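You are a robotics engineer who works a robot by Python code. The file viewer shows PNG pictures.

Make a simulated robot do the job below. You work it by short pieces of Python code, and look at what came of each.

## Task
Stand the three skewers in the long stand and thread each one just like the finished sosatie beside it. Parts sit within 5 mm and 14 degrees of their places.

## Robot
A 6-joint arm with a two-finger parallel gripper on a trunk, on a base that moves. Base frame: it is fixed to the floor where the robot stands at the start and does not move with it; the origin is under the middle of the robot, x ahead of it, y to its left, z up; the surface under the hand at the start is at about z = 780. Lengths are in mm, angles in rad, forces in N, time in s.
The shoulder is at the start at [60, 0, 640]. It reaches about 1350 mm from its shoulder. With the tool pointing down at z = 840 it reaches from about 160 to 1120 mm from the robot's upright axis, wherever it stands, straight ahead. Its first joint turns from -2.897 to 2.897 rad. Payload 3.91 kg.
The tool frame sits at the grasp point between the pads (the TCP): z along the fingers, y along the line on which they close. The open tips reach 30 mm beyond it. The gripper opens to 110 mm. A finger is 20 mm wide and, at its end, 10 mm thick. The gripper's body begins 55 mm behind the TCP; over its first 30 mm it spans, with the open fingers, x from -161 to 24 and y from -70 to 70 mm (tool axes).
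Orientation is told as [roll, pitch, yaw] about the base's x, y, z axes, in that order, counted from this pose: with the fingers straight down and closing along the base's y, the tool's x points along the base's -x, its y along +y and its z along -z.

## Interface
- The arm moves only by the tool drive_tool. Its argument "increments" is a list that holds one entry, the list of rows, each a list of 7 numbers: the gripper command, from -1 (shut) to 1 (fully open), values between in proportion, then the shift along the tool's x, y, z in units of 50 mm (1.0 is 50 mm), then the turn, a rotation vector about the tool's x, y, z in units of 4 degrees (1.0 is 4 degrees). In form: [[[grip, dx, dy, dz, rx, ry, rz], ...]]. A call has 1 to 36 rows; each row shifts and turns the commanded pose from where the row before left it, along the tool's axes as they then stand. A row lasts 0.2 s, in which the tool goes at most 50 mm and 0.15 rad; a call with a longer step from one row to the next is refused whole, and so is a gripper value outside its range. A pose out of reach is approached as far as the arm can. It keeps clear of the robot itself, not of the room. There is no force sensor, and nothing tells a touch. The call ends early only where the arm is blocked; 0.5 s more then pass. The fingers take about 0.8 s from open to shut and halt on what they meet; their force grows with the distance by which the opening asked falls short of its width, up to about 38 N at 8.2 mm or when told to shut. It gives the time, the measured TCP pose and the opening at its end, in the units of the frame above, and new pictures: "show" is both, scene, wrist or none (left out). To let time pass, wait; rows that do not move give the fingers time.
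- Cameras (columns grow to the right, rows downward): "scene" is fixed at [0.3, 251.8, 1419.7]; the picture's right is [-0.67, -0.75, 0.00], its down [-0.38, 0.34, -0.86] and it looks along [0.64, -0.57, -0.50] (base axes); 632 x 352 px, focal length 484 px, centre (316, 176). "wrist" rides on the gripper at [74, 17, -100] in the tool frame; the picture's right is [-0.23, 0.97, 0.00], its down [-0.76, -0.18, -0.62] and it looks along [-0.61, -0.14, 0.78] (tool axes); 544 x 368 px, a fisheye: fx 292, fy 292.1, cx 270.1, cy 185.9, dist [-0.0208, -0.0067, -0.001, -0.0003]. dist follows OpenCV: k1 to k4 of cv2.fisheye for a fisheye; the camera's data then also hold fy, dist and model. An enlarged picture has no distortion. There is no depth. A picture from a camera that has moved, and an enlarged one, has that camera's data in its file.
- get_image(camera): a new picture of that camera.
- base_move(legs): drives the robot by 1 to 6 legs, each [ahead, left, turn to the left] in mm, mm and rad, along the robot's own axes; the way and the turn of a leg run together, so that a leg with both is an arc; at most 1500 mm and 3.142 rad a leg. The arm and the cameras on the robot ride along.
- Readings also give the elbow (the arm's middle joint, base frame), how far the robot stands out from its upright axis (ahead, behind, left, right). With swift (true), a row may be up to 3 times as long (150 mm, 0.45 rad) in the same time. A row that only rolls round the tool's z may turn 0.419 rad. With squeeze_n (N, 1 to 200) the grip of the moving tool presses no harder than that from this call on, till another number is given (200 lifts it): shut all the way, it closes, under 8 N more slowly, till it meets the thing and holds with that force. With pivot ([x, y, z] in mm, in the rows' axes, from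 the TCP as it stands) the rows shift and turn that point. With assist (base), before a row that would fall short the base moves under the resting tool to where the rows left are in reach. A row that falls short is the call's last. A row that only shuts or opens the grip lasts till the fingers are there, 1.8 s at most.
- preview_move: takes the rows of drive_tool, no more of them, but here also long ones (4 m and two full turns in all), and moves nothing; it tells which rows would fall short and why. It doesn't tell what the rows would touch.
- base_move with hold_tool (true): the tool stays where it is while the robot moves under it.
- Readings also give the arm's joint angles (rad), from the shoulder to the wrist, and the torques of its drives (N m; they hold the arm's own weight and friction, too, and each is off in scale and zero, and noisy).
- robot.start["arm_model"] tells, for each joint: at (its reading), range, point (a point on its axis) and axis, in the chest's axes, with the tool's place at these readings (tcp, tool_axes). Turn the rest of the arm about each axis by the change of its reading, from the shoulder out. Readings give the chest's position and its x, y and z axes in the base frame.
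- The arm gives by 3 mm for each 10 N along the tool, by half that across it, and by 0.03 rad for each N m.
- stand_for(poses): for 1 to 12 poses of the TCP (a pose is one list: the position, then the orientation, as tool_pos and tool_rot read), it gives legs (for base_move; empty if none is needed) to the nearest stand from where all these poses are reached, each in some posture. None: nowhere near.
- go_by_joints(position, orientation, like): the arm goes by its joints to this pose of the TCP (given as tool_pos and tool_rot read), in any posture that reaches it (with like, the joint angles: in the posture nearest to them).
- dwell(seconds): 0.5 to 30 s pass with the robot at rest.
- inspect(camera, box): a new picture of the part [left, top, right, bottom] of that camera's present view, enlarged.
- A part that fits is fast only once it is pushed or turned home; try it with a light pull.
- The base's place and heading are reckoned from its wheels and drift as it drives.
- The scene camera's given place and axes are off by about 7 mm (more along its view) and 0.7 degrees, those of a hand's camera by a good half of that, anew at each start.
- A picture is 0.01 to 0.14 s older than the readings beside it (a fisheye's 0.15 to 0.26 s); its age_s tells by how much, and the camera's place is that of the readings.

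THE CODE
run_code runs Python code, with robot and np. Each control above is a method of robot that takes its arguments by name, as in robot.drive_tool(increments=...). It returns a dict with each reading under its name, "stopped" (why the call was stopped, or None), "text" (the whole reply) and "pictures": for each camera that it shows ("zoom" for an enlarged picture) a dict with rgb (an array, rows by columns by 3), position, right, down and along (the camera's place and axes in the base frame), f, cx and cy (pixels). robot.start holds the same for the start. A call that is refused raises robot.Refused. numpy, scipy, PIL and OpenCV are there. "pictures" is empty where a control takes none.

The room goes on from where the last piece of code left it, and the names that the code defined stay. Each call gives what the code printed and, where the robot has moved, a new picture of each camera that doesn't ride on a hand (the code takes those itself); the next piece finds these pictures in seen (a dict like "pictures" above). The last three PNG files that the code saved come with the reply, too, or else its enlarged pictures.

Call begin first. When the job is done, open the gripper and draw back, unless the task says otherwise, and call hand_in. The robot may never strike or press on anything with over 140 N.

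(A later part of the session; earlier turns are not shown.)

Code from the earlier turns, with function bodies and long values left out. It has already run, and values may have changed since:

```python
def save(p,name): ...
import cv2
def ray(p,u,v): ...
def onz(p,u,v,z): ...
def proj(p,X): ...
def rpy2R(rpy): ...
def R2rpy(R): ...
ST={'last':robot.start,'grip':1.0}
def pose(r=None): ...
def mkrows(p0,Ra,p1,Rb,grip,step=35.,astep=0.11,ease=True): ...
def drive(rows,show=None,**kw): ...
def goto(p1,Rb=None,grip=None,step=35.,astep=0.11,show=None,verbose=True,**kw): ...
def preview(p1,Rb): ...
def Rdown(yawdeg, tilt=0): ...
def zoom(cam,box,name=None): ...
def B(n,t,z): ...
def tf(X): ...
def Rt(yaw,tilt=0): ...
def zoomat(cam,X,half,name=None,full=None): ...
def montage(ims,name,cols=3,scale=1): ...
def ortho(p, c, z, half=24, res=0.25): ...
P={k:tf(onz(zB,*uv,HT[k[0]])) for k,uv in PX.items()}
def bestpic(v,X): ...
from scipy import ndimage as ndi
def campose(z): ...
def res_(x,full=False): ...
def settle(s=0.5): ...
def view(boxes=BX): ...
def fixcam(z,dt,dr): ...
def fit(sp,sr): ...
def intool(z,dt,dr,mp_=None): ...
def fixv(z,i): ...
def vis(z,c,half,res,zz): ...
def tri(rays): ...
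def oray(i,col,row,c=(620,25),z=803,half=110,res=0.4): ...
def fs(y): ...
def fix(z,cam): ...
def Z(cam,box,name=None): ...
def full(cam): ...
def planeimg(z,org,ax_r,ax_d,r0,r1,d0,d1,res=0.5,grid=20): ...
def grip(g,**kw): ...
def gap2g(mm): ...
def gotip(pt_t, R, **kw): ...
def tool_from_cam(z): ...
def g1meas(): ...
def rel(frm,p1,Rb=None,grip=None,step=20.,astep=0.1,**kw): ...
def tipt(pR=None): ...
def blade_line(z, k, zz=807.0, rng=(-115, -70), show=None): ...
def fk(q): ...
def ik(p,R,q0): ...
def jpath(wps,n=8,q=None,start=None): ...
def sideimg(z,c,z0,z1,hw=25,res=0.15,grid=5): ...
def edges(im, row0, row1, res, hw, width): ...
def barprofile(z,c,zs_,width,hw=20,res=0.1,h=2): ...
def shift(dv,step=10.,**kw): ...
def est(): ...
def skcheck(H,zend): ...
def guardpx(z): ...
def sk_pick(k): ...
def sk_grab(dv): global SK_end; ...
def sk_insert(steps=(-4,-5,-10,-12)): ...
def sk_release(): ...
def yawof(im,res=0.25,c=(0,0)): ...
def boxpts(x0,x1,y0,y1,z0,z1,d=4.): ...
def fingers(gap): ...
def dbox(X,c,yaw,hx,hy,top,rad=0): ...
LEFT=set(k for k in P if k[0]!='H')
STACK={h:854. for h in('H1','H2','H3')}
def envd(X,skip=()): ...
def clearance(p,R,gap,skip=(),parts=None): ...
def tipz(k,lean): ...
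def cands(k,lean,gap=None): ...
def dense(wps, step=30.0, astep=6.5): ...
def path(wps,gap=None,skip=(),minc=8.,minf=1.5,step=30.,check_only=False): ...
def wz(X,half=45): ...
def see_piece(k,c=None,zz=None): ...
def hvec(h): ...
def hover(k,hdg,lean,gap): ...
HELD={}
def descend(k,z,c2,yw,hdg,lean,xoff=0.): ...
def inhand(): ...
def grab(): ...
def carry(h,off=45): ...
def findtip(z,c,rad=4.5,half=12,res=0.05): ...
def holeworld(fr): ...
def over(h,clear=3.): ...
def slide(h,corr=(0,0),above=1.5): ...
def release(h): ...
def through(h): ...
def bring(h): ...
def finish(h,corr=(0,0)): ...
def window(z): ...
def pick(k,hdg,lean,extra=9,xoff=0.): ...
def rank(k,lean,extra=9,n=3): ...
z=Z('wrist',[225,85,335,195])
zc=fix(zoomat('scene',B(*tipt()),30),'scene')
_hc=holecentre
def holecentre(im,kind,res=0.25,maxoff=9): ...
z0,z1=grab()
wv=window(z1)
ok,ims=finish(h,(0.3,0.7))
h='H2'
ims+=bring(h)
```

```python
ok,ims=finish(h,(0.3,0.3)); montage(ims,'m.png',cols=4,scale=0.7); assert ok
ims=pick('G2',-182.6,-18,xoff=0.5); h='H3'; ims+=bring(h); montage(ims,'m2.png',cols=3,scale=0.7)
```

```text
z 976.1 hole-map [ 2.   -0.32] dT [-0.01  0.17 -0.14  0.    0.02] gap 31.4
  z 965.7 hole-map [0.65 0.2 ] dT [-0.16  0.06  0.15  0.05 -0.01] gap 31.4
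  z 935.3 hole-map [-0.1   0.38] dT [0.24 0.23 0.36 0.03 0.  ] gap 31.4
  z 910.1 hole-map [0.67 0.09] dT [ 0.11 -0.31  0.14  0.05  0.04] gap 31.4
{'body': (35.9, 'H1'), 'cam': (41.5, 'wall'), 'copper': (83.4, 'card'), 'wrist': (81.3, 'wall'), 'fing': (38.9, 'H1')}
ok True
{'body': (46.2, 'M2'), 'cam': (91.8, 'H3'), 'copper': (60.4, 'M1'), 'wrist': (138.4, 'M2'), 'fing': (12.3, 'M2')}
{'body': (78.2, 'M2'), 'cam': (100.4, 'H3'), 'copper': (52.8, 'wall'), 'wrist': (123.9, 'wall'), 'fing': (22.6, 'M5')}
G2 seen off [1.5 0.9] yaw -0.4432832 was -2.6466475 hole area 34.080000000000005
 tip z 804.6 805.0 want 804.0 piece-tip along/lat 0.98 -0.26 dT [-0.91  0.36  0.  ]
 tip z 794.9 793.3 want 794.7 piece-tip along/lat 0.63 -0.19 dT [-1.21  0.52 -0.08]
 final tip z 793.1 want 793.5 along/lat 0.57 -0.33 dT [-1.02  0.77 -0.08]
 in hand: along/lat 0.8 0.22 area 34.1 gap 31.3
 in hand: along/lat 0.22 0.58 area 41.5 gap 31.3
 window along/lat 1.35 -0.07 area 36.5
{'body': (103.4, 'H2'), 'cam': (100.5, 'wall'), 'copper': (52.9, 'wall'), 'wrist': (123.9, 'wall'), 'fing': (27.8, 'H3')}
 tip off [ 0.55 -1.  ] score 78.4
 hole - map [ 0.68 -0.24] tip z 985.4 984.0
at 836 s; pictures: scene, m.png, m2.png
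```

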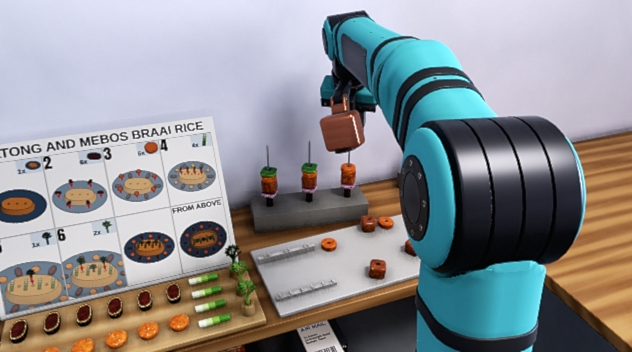

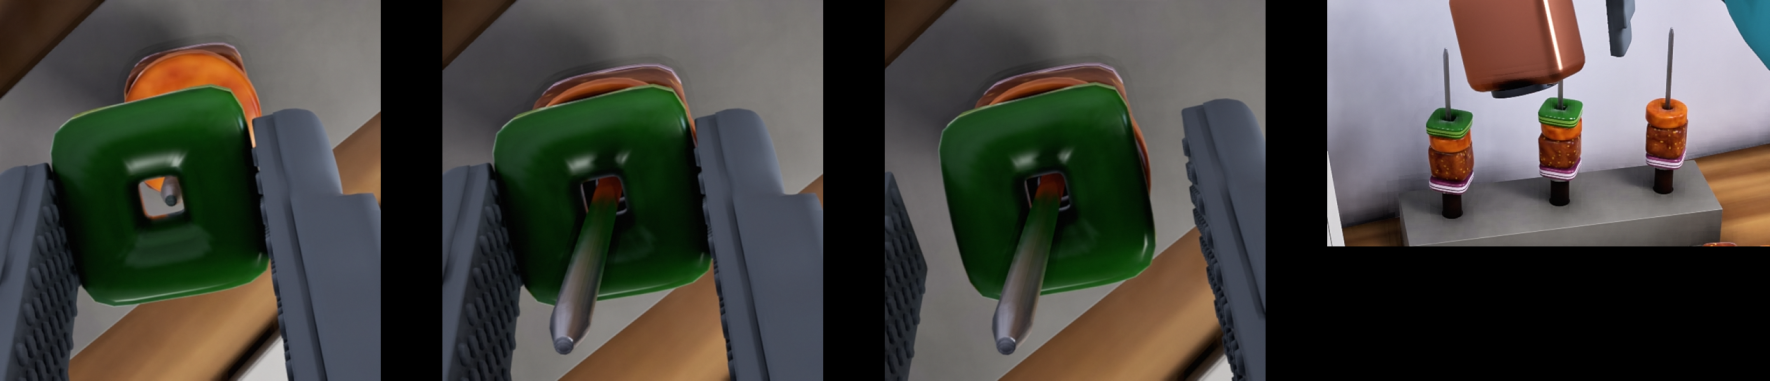

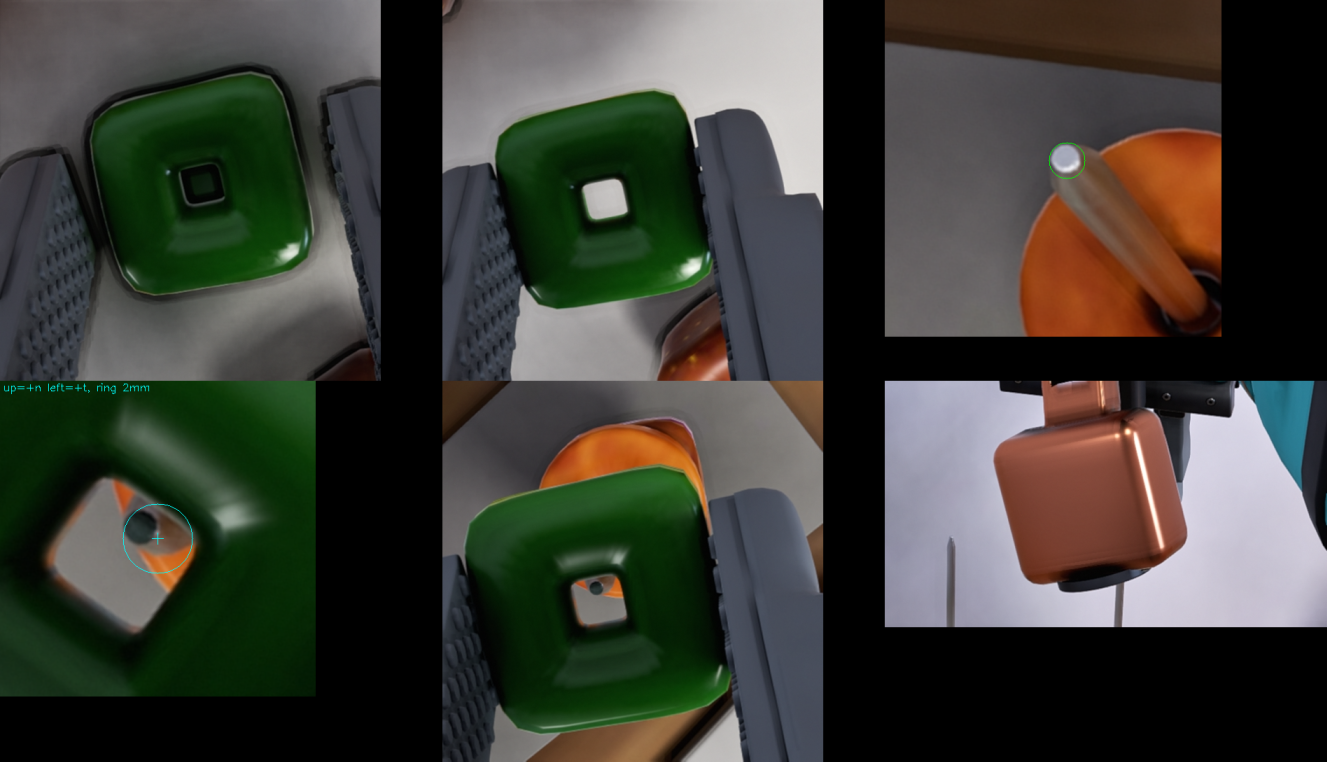

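```python
ok,ims=finish(h,(0.4,0.6)); montage(ims,'m.png',cols=4,scale=0.7); assert ok
ims=pick('M2',117.5,-24,xoff=1.0); h='H1'; ims+=bring(h); montage(ims,'m2.png',cols=3,scale=0.7)
```

```text
z 975.1 hole-map [1.26 0.4 ] dT [ 0.13 -0.22  0.17  0.01 -0.05] gap 31.3
  z 964.9 hole-map [ 0.75 -0.31] dT [0.25 0.09 0.11 0.03 0.06] gap 31.3
  z 934.3 hole-map [1.62 1.05] dT [ 0.05 -0.57  0.34  0.   -0.03] gap 31.3
  z 909.5 hole-map [-0.09 -0.29] dT [-0.1  -0.46  0.21 -0.01  0.03] gap 31.3
{'body': (35.3, 'H2'), 'cam': (55.0, 'wall'), 'copper': (111.9, 'H2'), 'wrist': (95.9, 'wall'), 'fing': (38.9, 'H2')}
ok True
{'body': (44.4, 'M1'), 'cam': (141.4, 'A3'), 'copper': (26.7, 'M1'), 'wrist': (133.7, 'M1'), 'fing': (21.6, 'A3')}
{'body': (76.0, 'M1'), 'cam': (135.8, 'wall'), 'copper': (45.9, 'M1'), 'wrist': (165.7, 'M1'), 'fing': (39.5, 'A3')}
M2 seen off [-0.85 -0.84] yaw 27.4624 was 27.49993 hole area 50.720000000000006
 tip z 822.0 821.7 want 821.9 piece-tip along/lat 1.75 -0.48 dT [-0.22  0.34 -0.03]
 tip z 799.8 798.8 want 799.8 piece-tip along/lat 0.13 0.92 dT [-0.42  0.63  0.03]
 final tip z 799.1 want 798.6 along/lat 0.96 0.17 dT [-0.92  0.58  0.01]
 in hand: along/lat 0.85 0.99 area 45.6 gap 30.6
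 in hand: along/lat 0.74 0.65 area 46.3 gap 30.6
 window along/lat 0.84 -0.06 area 19.1
{'body': (58.4, 'card'), 'cam': (90.9, 'wall'), 'copper': (70.4, 'M1'), 'wrist': (137.5, 'wall'), 'fing': (31.9, 'H1')}
 tip off [-0.55 -0.9 ] score 84.4
 hole - map [1.16 0.18] tip z 991.4 992.1
at 878 s; pictures: scene, m.png, m2.png
```

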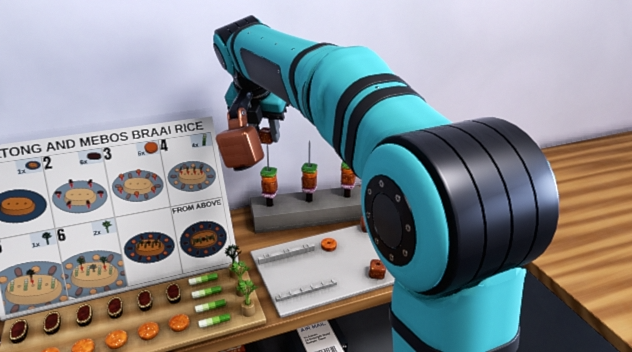

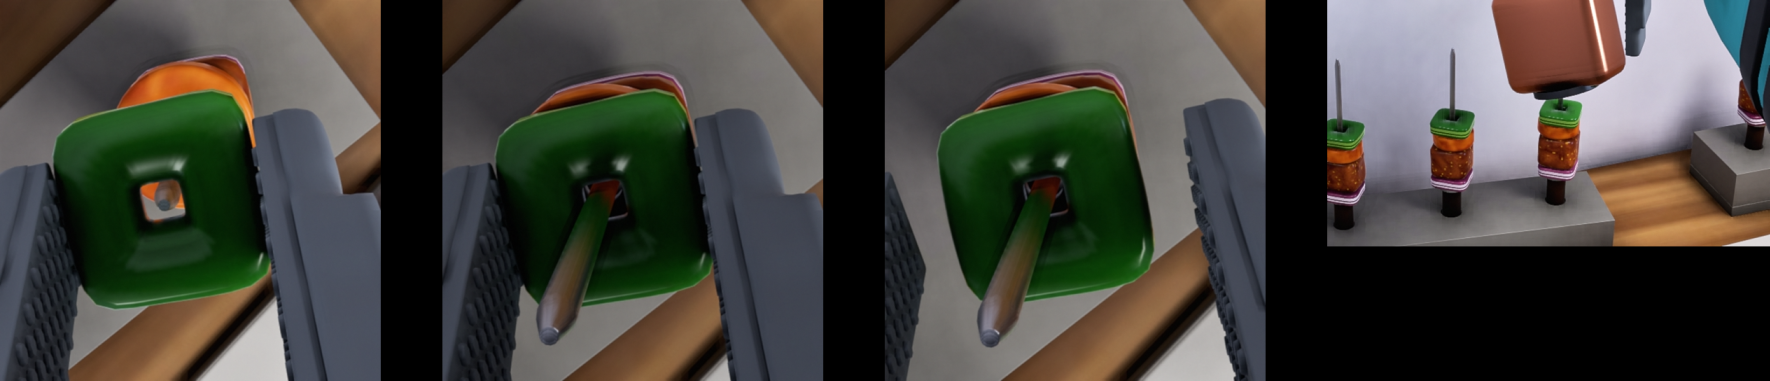

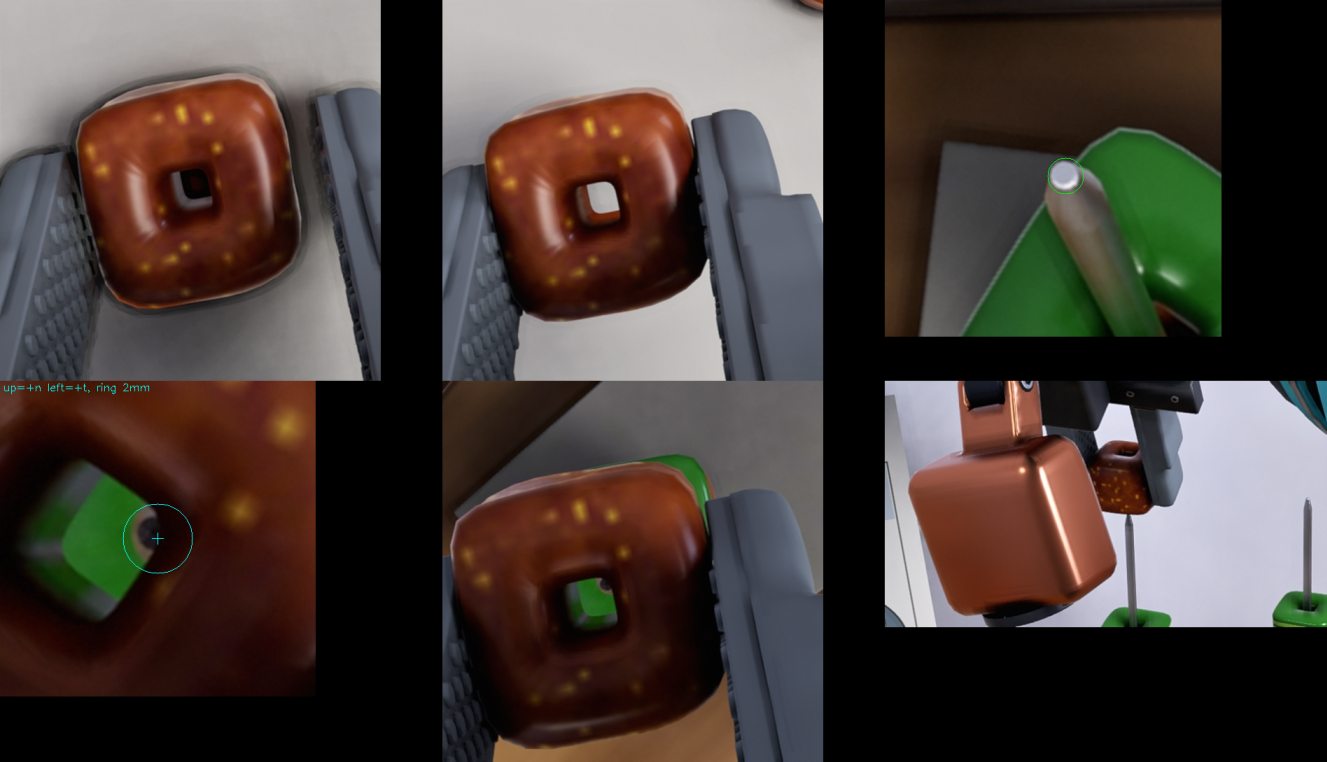

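```python
ok,ims=finish(h,(0.2,0.2)); montage(ims,'m.png',cols=4,scale=0.7); assert ok
ims=pick('M5',-106.4,-24,xoff=1.0); h='H2'; ims+=bring(h); montage(ims,'m2.png',cols=3,scale=0.7)
```

```text
z 981.5 hole-map [1.04 0.66] dT [-0.11 -0.51 -0.27 -0.07 -0.12] gap 30.6
  z 971.4 hole-map [1.35 0.84] dT [-0.22 -0.8   0.01 -0.04 -0.07] gap 30.6
  z 941.6 hole-map [-0.12 -0.22] dT [ 0.14 -0.61 -0.23 -0.02 -0.12] gap 30.6
  z 926.3 hole-map [-0.31  0.3 ] dT [ 0.36 -0.77  0.05 -0.03 -0.09] gap 30.6
{'body': (21.0, 'card'), 'cam': (46.9, 'wall'), 'copper': (77.2, 'card'), 'wrist': (88.5, 'card'), 'fing': (38.2, 'card')}
ok True
{'body': (36.8, 'H3'), 'cam': (45.2, 'H3'), 'copper': (57.7, 'A3'), 'wrist': (97.2, 'sample'), 'fing': (12.7, 'A4')}
{'body': (37.1, 'H3'), 'cam': (46.2, 'H3'), 'copper': (46.9, 'wall'), 'wrist': (101.1, 'wall'), 'fing': (20.0, 'stand')}
M5 seen off [1.22 1.05] yaw -15.047746 was -16.391426 hole area 60.720000000000006
 tip z 822.9 822.1 want 822.3 piece-tip along/lat 0.8 -1.82 dT [-0.17  0.21  0.  ]
 tip z 800.8 801.6 want 800.2 piece-tip along/lat 0.44 -0.16 dT [-0.61  0.59  0.08]
 final tip z 798.6 want 799.0 along/lat 0.5 0.76 dT [-0.5   0.42 -0.01]
 in hand: along/lat 0.56 -0.44 area 62.8 gap 30.7
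 in hand: along/lat 0.75 -0.3 area 67.8 gap 30.3
 window along/lat 1.21 -0.1 area 19.2
{'body': (45.3, 'H3'), 'cam': (55.7, 'H3'), 'copper': (47.0, 'wall'), 'wrist': (101.0, 'wall'), 'fing': (31.4, 'H2')}
 tip off [ 1.1 -0.4] score 97.5
 hole - map [-0.76 -0.8 ] tip z 991.1 989.7
at 936 s; pictures: scene, m.png, m2.png
```

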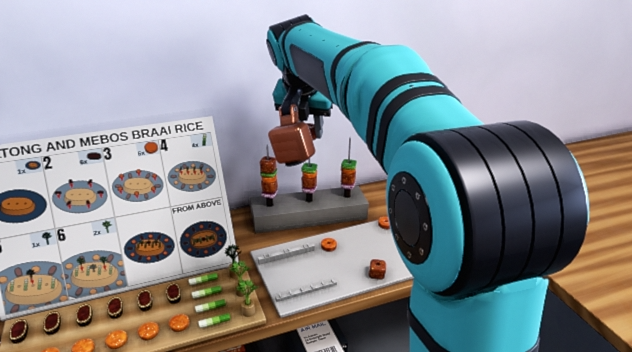

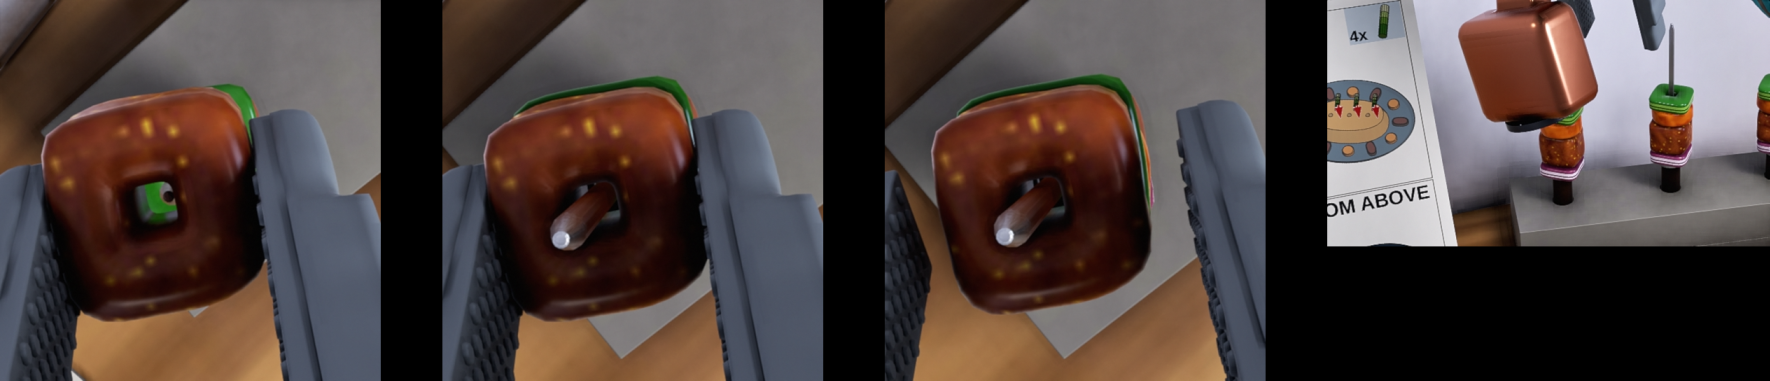

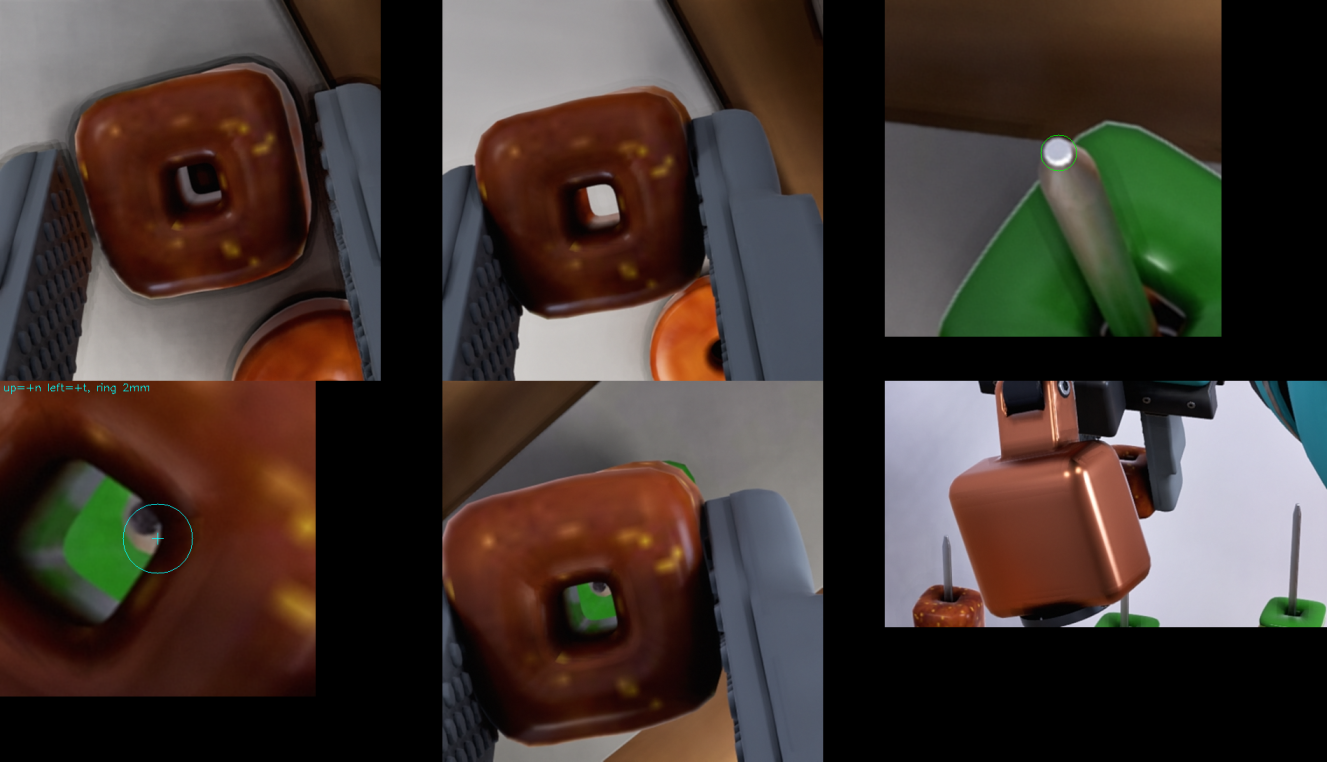

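```python
ok,ims=finish(h,(0.8,0.3)); montage(ims,'m.png',cols=4,scale=0.7); assert ok
ims=pick('M1',62,-23,xoff=1.0); h='H3'; ims+=bring(h); montage(ims,'m2.png',cols=3,scale=0.7)
```

```text
z 982.4 hole-map [ 0.05 -0.92] dT [-0.04 -0.22 -0.19 -0.05  0.01] gap 30.3
  z 970.0 hole-map [ 0.56 -0.15] dT [ 0.   -0.29 -0.44  0.01  0.06] gap 30.3
  z 939.9 hole-map [0.14 0.31] dT [ 0.14 -0.41  0.   -0.02  0.04] gap 30.3
  z 925.9 hole-map [ 0.26 -0.96] dT [ 0.14 -0.65 -0.13 -0.02  0.04] gap 30.3
{'body': (45.6, 'H1'), 'cam': (57.7, 'wall'), 'copper': (85.3, 'card'), 'wrist': (104.2, 'wall'), 'fing': (36.0, 'H1')}
ok True
{'body': (56.8, 'rack'), 'cam': (158.4, 'rack'), 'copper': (20.0, 'rack'), 'wrist': (131.5, 'card'), 'fing': (53.7, 'rack')}
{'body': (88.7, 'rack'), 'cam': (136.7, 'wall'), 'copper': (31.3, 'sprigs'), 'wrist': (142.7, 'card'), 'fing': (60.5, 'H2')}
M1 seen off [-0.98  0.55] yaw -28.237907 was -28.020992 hole area 53.52000000000001
 tip z 823.0 821.4 want 821.9 piece-tip along/lat 0.69 -0.19 dT [0.02 0.21 0.  ]
 tip z 800.6 801.0 want 799.8 piece-tip along/lat 1.36 -1.11 dT [-0.41  0.87  0.03]
 final tip z 798.7 want 798.6 along/lat 0.19 -0.31 dT [-0.52  0.77  0.02]
 in hand: along/lat 0.49 0.31 area 59.3 gap 30.6
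 in hand: along/lat 0.47 0.23 area 60.4 gap 30.6
 window along/lat 1.13 -0.23 area 17.5
{'body': (107.5, 'H2'), 'cam': (111.6, 'wall'), 'copper': (37.1, 'sprigs'), 'wrist': (154.2, 'card'), 'fing': (31.5, 'H3')}
 tip off [ 1.2  -1.05] score 83.9
 hole - map [ 1.16 -0.18] tip z 991.4 990.5
at 981 s; pictures: scene, m.png, m2.png
```

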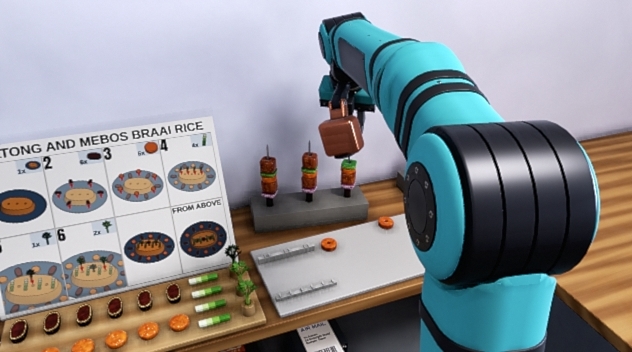

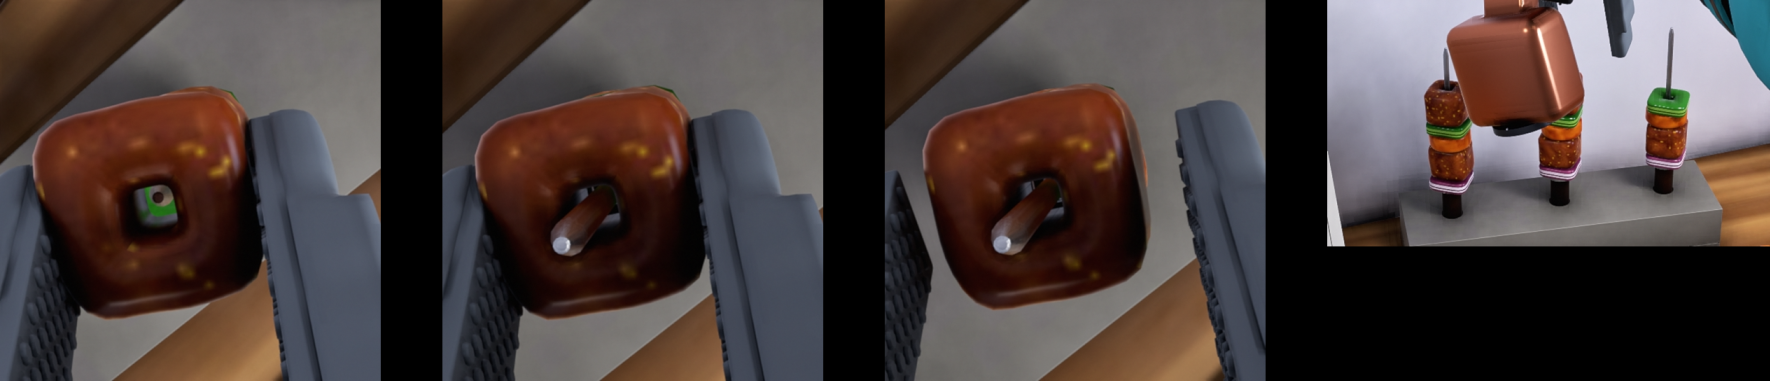

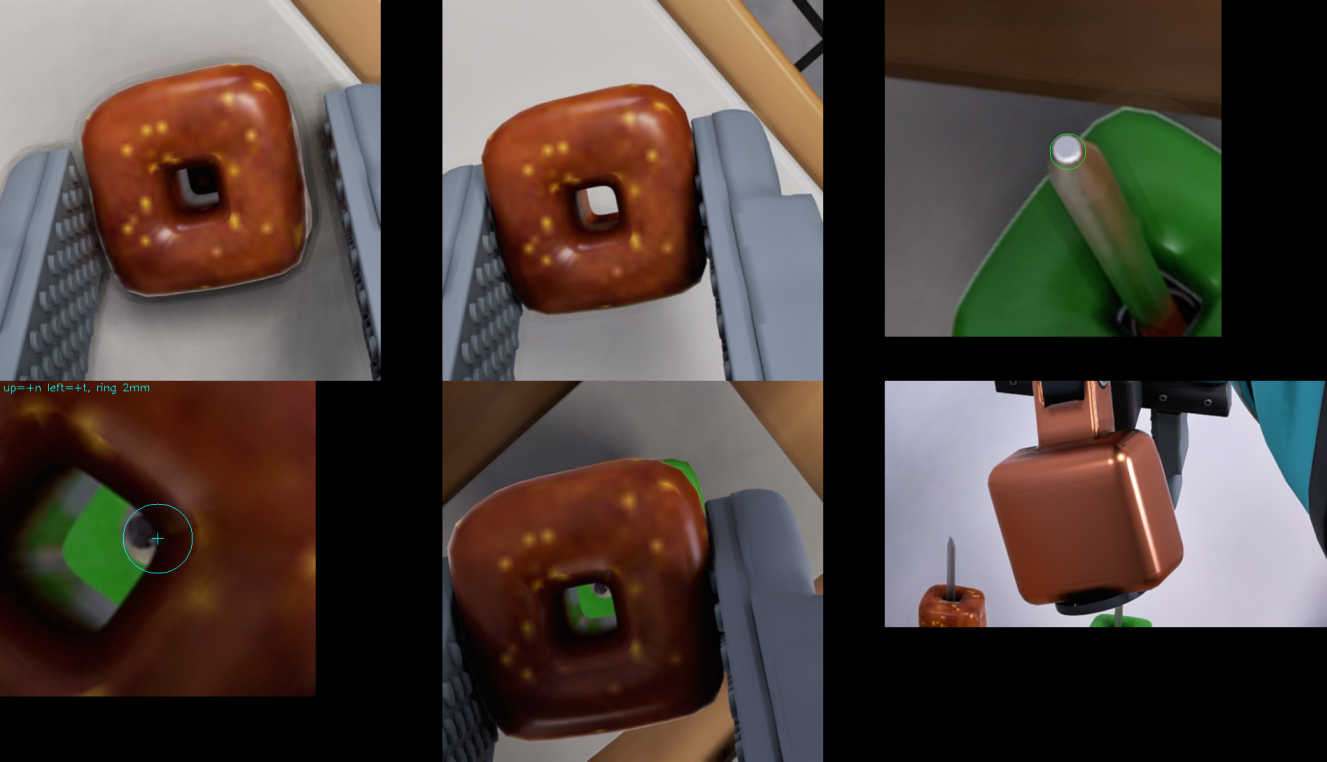

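```python
ok,ims=finish(h,(0.3,0.6)); montage(ims,'m.png',cols=4,scale=0.7); assert ok
print(STACK)
for k in sorted(LEFT):
    print(k)
    for hh,c in rank(k,-19,n=4): print('  ',hh,c)
```

```text
z 980.7 hole-map [-0.07  1.15] dT [ 0.11 -0.36  0.06 -0.04  0.04] gap 30.6
  z 971.4 hole-map [0.17 1.11] dT [ 0.32  0.07  0.01 -0.04 -0.03] gap 30.6
  z 941.1 hole-map [0.94 1.13] dT [ 0.31 -0.06 -0.13 -0.02  0.04] gap 30.6
  z 925.0 hole-map [1.35 1.71] dT [ 0.16 -0.13  0.3  -0.04  0.03] gap 30.6
{'body': (45.3, 'H2'), 'cam': (66.2, 'wall'), 'copper': (106.7, 'H2'), 'wrist': (112.0, 'wall'), 'fing': (34.7, 'H2')}
ok True
{'H1': 942.0, 'H2': 942.0, 'H3': 942.0}
A1
   -90.0 {'body': (47.1, 'H3'), 'cam': (75.7, 'H2'), 'copper': (29.9, 'A4'), 'wrist': (62.4, 'H3'), 'fing': (20.6, 'rack')}
   -100.0 {'body': (54.9, 'stand'), 'cam': (72.4, 'H2'), 'copper': (29.9, 'A4'), 'wrist': (73.0, 'H3'), 'fing': (15.3, 'rack')}
   -110.0 {'body': (62.0, 'H2'), 'cam': (66.9, 'H2'), 'copper': (34.1, 'A4'), 'wrist': (84.1, 'H3'), 'fing': (10.5, 'rack')}
   -80.0 {'body': (42.5, 'H3'), 'cam': (79.8, 'H2'), 'copper': (13.8, 'stand'), 'wrist': (49.8, 'H3'), 'fing': (19.2, 'rack')}
A3
   120.0 {'body': (112.4, 'A4'), 'cam': (192.2, 'A4'), 'copper': (97.0, 'rack'), 'wrist': (198.8, 'H3'), 'fing': (101.5, 'A4')}
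   110.0 {'body': (105.8, 'A4'), 'cam': (194.5, 'A4'), 'copper': (69.9, 'rack'), 'wrist': (186.3, 'H3'), 'fing': (99.0, 'A4')}
   130.0 {'body': (116.1, 'A4'), 'cam': (189.9, 'A4'), 'copper': (128.5, 'rack'), 'wrist': (210.2, 'H3'), 'fing': (102.5, 'A4')}
   100.0 {'body': (97.8, 'A4'), 'cam': (196.7, 'A4'), 'copper': (57.1, 'rack'), 'wrist': (173.7, 'H3'), 'fing': (96.2, 'A4')}
A4
   120.0 {'body': (29.2, 'H3'), 'cam': (89.0, 'H3'), 'copper': (30.7, 'A1'), 'wrist': (68.6, 'H3'), 'fing': (12.9, 'stand')}
   110.0 {'body': (26.8, 'H3'), 'cam': (91.3, 'H3'), 'copper': (30.2, 'A1'), 'wrist': (58.9, 'H3'), 'fing': (12.5, 'stand')}
   130.0 {'body': (31.9, 'H3'), 'cam': (86.3, 'H3'), 'copper': (36.8, 'rack'), 'wrist': (77.4, 'H3'), 'fing': (16.0, 'stand')}
   100.0 {'body': (21.3, 'H3'), 'cam': (93.1, 'H3'), 'copper': (30.2, 'A1'), 'wrist': (47.8, 'H3'), 'fing': (10.8, 'stand')}
at 996 s; pictures: scene, m.png
```

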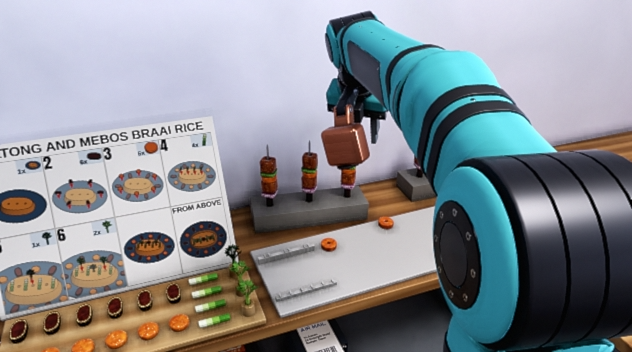

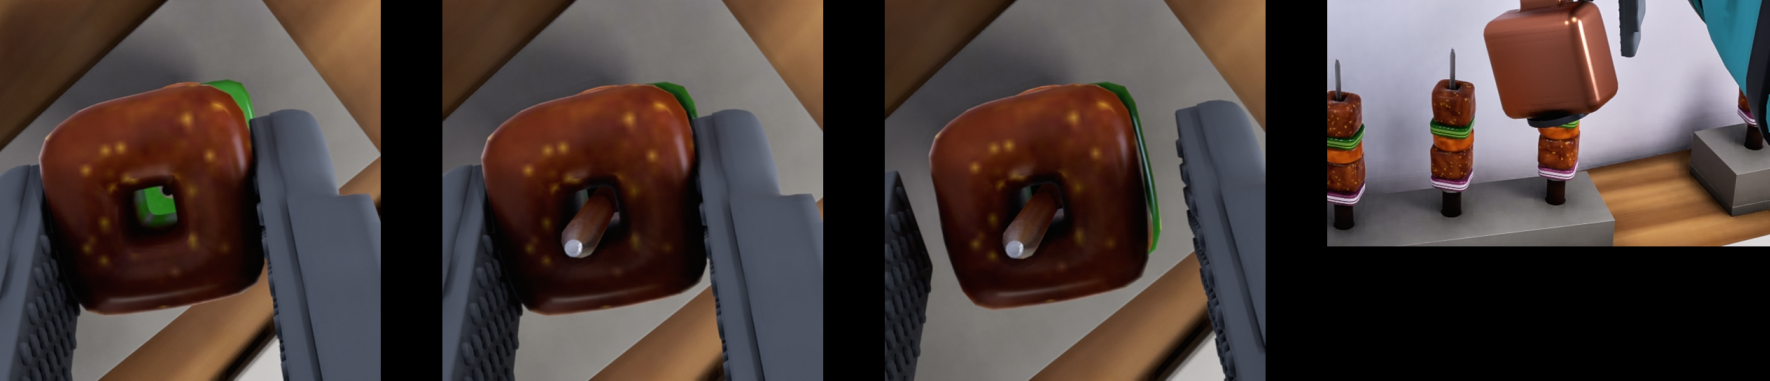

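```python
zc=fix(zoomat('scene',B(*P['H2'][:2],900),45),'scene')
montage([sideimg(zc,P[hh],820,990,res=0.25,grid=10)[0] for hh in('H1','H2')],'m.png',cols=2)
ims=pick('A4',135,-19,xoff=0.5); h='H1'; ims+=bring(h); montage(ims,'m2.png',cols=3,scale=0.7)
```

```text
{'body': (34.4, 'H3'), 'cam': (84.6, 'H3'), 'copper': (39.8, 'rack'), 'wrist': (81.6, 'H3'), 'fing': (17.0, 'stand')}
{'body': (34.4, 'H3'), 'cam': (88.5, 'H3'), 'copper': (70.1, 'rack'), 'wrist': (96.7, 'H3'), 'fing': (17.4, 'stand')}
A4 seen off [-0.44  0.74] yaw None was None hole area 46.800000000000004
 tip z 805.7 806.5 want 806.2 piece-tip along/lat -0.22 -0.83 dT [-0.59  0.25 -0.06]
 tip z 795.3 794.6 want 795.1 piece-tip along/lat 0.08 0.42 dT [-0.23  0.41 -0.04]
 final tip z 793.5 want 793.9 along/lat 0.65 -0.41 dT [-0.6   0.72 -0.02]
 in hand: along/lat 0.59 -0.02 area 50.6 gap 33.3
 in hand: along/lat 0.26 -0.13 area 47.9 gap 33.3
 window along/lat 0.79 -0.14 area 27.5
{'body': (34.0, 'H3'), 'cam': (79.8, 'wall'), 'copper': (96.1, 'rack'), 'wrist': (109.4, 'H3'), 'fing': (28.0, 'H1')}
 tip off [-0.35  0.3 ] score 99.1
 hole - map [0.3  1.41] tip z 987.4 986.8
at 1021 s; pictures: scene, m.png, m2.png
```

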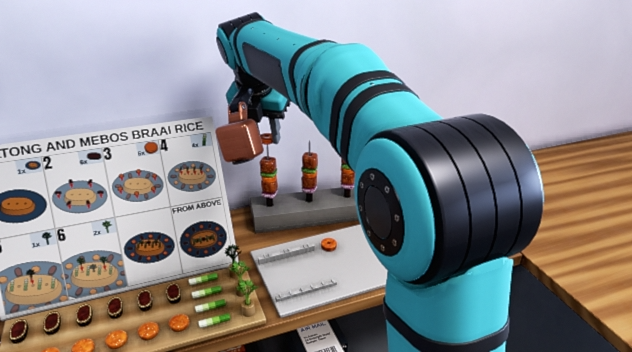

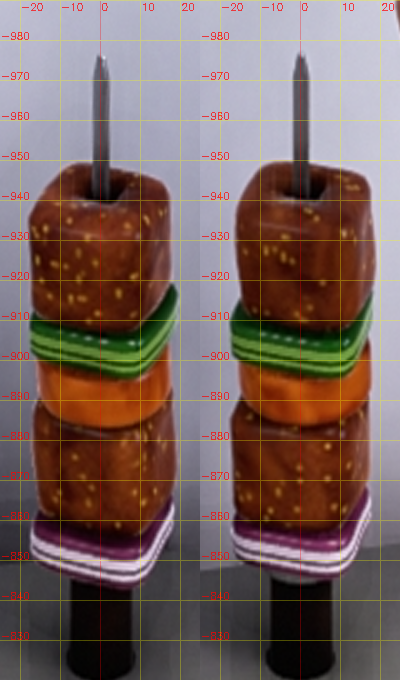

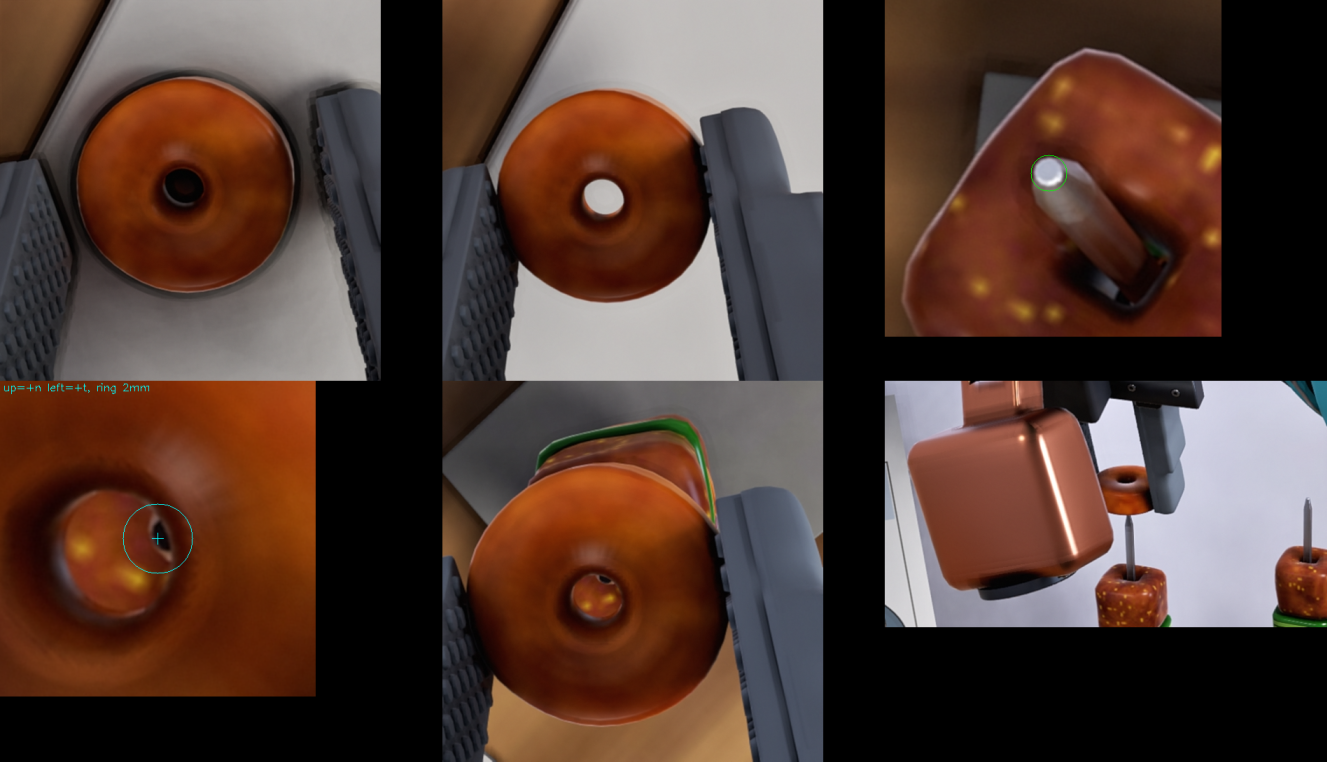

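```python
ok,ims=finish(h,(0.4,-0.8)); montage(ims,'m.png',cols=4,scale=0.7); assert ok
ims=pick('A1',-92,-19,xoff=0.5); h='H2'; ims+=bring(h); montage(ims,'m2.png',cols=3,scale=0.7)
```

```text
z 978.4 hole-map [-0.59 -0.72] dT [ 0.24  0.13 -0.3  -0.04 -0.01] gap 33.3
  z 966.0 hole-map [-1.   -0.71] dT [ 0.13 -0.26 -0.4  -0.06 -0.02] gap 33.3
  z 949.2 hole-map [-1.83 -0.58] dT [ 0.26 -0.01 -0.19  0.   -0.03] gap 33.3
{'body': (27.1, 'card'), 'cam': (35.5, 'wall'), 'copper': (92.8, 'card'), 'wrist': (77.5, 'wall'), 'fing': (42.1, 'card')}
ok True
{'body': (48.7, 'H3'), 'cam': (75.0, 'H2'), 'copper': (37.6, 'stand'), 'wrist': (64.4, 'H3'), 'fing': (19.5, 'rack')}
{'body': (48.9, 'H3'), 'cam': (79.6, 'H2'), 'copper': (51.7, 'wall'), 'wrist': (77.7, 'H3'), 'fing': (30.0, 'rack')}
A1 seen off [-1.73  0.78] yaw None was None hole area 47.92000000000001
 tip z 806.3 806.4 want 805.9 piece-tip along/lat 0.03 1.05 dT [-0.8   0.04  0.  ]
 tip z 795.6 794.6 want 794.8 piece-tip along/lat 0.16 -0.74 dT [-0.61  0.57 -0.06]
 final tip z 793.6 want 793.6 along/lat 0.09 -0.19 dT [0.51 2.4  0.12]
 in hand: along/lat 0.26 -0.51 area 46.0 gap 32.7
 in hand: along/lat 0.0 -0.58 area 45.6 gap 32.7
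 window along/lat 0.92 -0.21 area 27.6
{'body': (51.7, 'H3'), 'cam': (91.2, 'wall'), 'copper': (51.7, 'wall'), 'wrist': (93.3, 'H3'), 'fing': (28.2, 'H2')}
 tip off [ 0.8  -0.55] score 98.6
 hole - map [ 0.74 -0.52] tip z 986.3 985.2
at 1074 s; pictures: scene, m.png, m2.png
```

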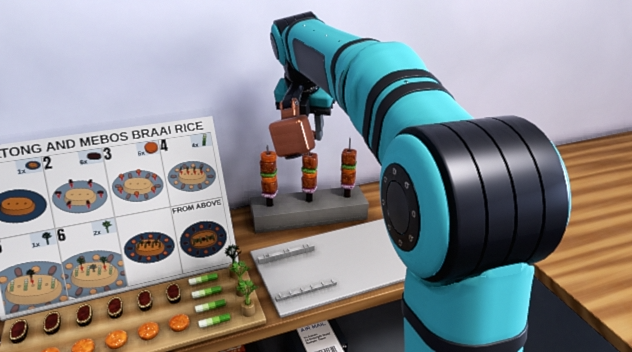

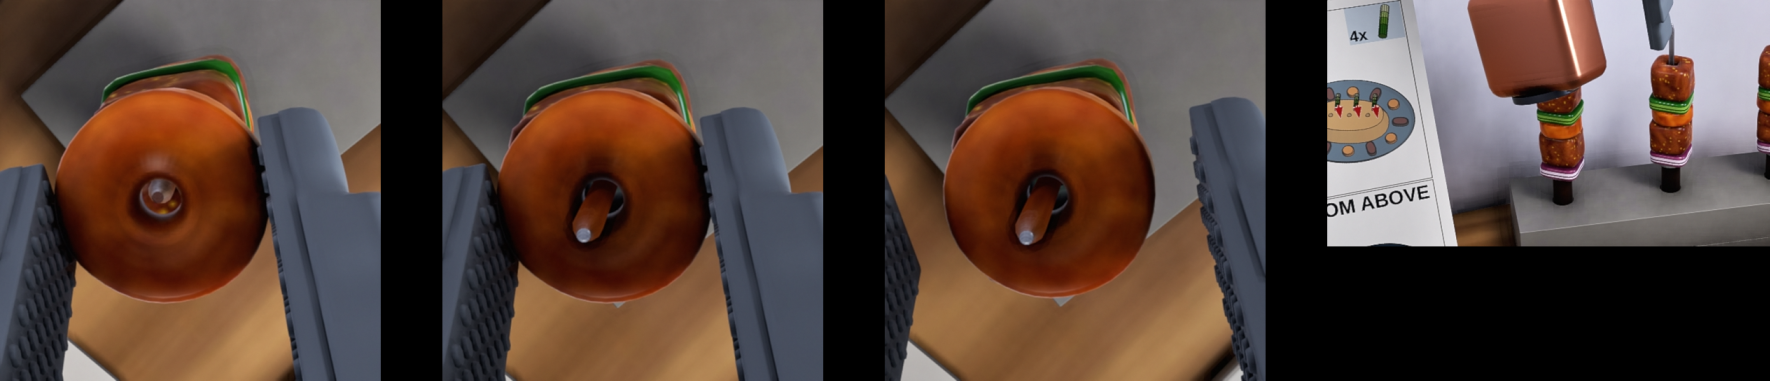

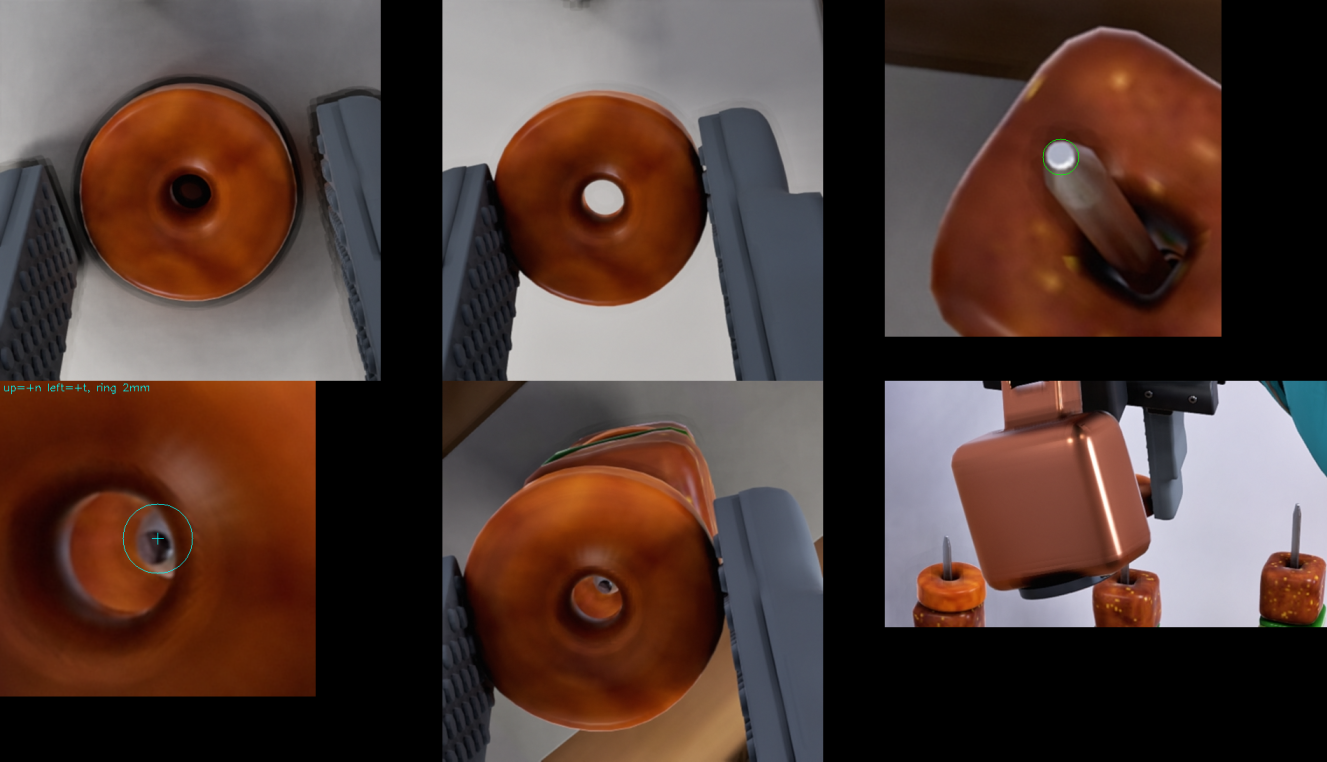

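```python
ok,ims=finish(h,(-0.5,0)); montage(ims,'m.png',cols=4,scale=0.7); assert ok
ims=pick('A3',115,-19,xoff=0.5); h='H3'; ims+=bring(h); montage(ims,'m2.png',cols=3,scale=0.7)
```

```text
z 977.7 hole-map [0.04 0.09] dT [-0.29 -0.51 -0.38  0.01 -0.03] gap 32.7
  z 964.1 hole-map [-0.13  1.41] dT [-0.11 -0.13 -0.19 -0.03 -0.06] gap 32.7
  z 949.2 hole-map [-0.2  -0.48] dT [-0.19 -0.54 -0.13  0.05 -0.05] gap 32.7
{'body': (59.4, 'wall'), 'cam': (46.8, 'wall'), 'copper': (102.1, 'card'), 'wrist': (88.8, 'wall'), 'fing': (37.1, 'H1')}
ok True
{'body': (155.9, 'stand'), 'cam': (213.3, 'sample'), 'copper': (82.4, 'rack'), 'wrist': (193.0, 'H3'), 'fing': (165.2, 'stand')}
{'body': (113.5, 'card'), 'cam': (124.4, 'wall'), 'copper': (100.5, 'rack'), 'wrist': (158.3, 'wall'), 'fing': (57.5, 'H2')}
A3 seen off [ 0.08 -0.4 ] yaw None was None hole area 44.0
 tip z 805.9 805.8 want 805.7 piece-tip along/lat 1.04 -0.31 dT [-0.57  0.35  0.03]
 tip z 794.5 793.2 want 794.5 piece-tip along/lat -0.72 0.57 dT [-1.14  0.45  0.  ]
 final tip z 793.4 want 793.3 along/lat 1.46 -0.09 dT [-1.47  1.04  0.05]
 in hand: along/lat 1.61 0.53 area 46.6 gap 32.9
 in hand: along/lat 1.73 0.47 area 53.3 gap 32.9
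 window along/lat 1.93 -0.2 area 28.1
{'body': (103.8, 'H2'), 'cam': (102.7, 'wall'), 'copper': (121.3, 'rack'), 'wrist': (144.7, 'wall'), 'fing': (28.2, 'H3')}
 tip off [1.85 0.6 ] score 103.6
 hole - map [-0.33  0.64] tip z 988.2 988.7
at 1113 s; pictures: scene, m.png, m2.png
```

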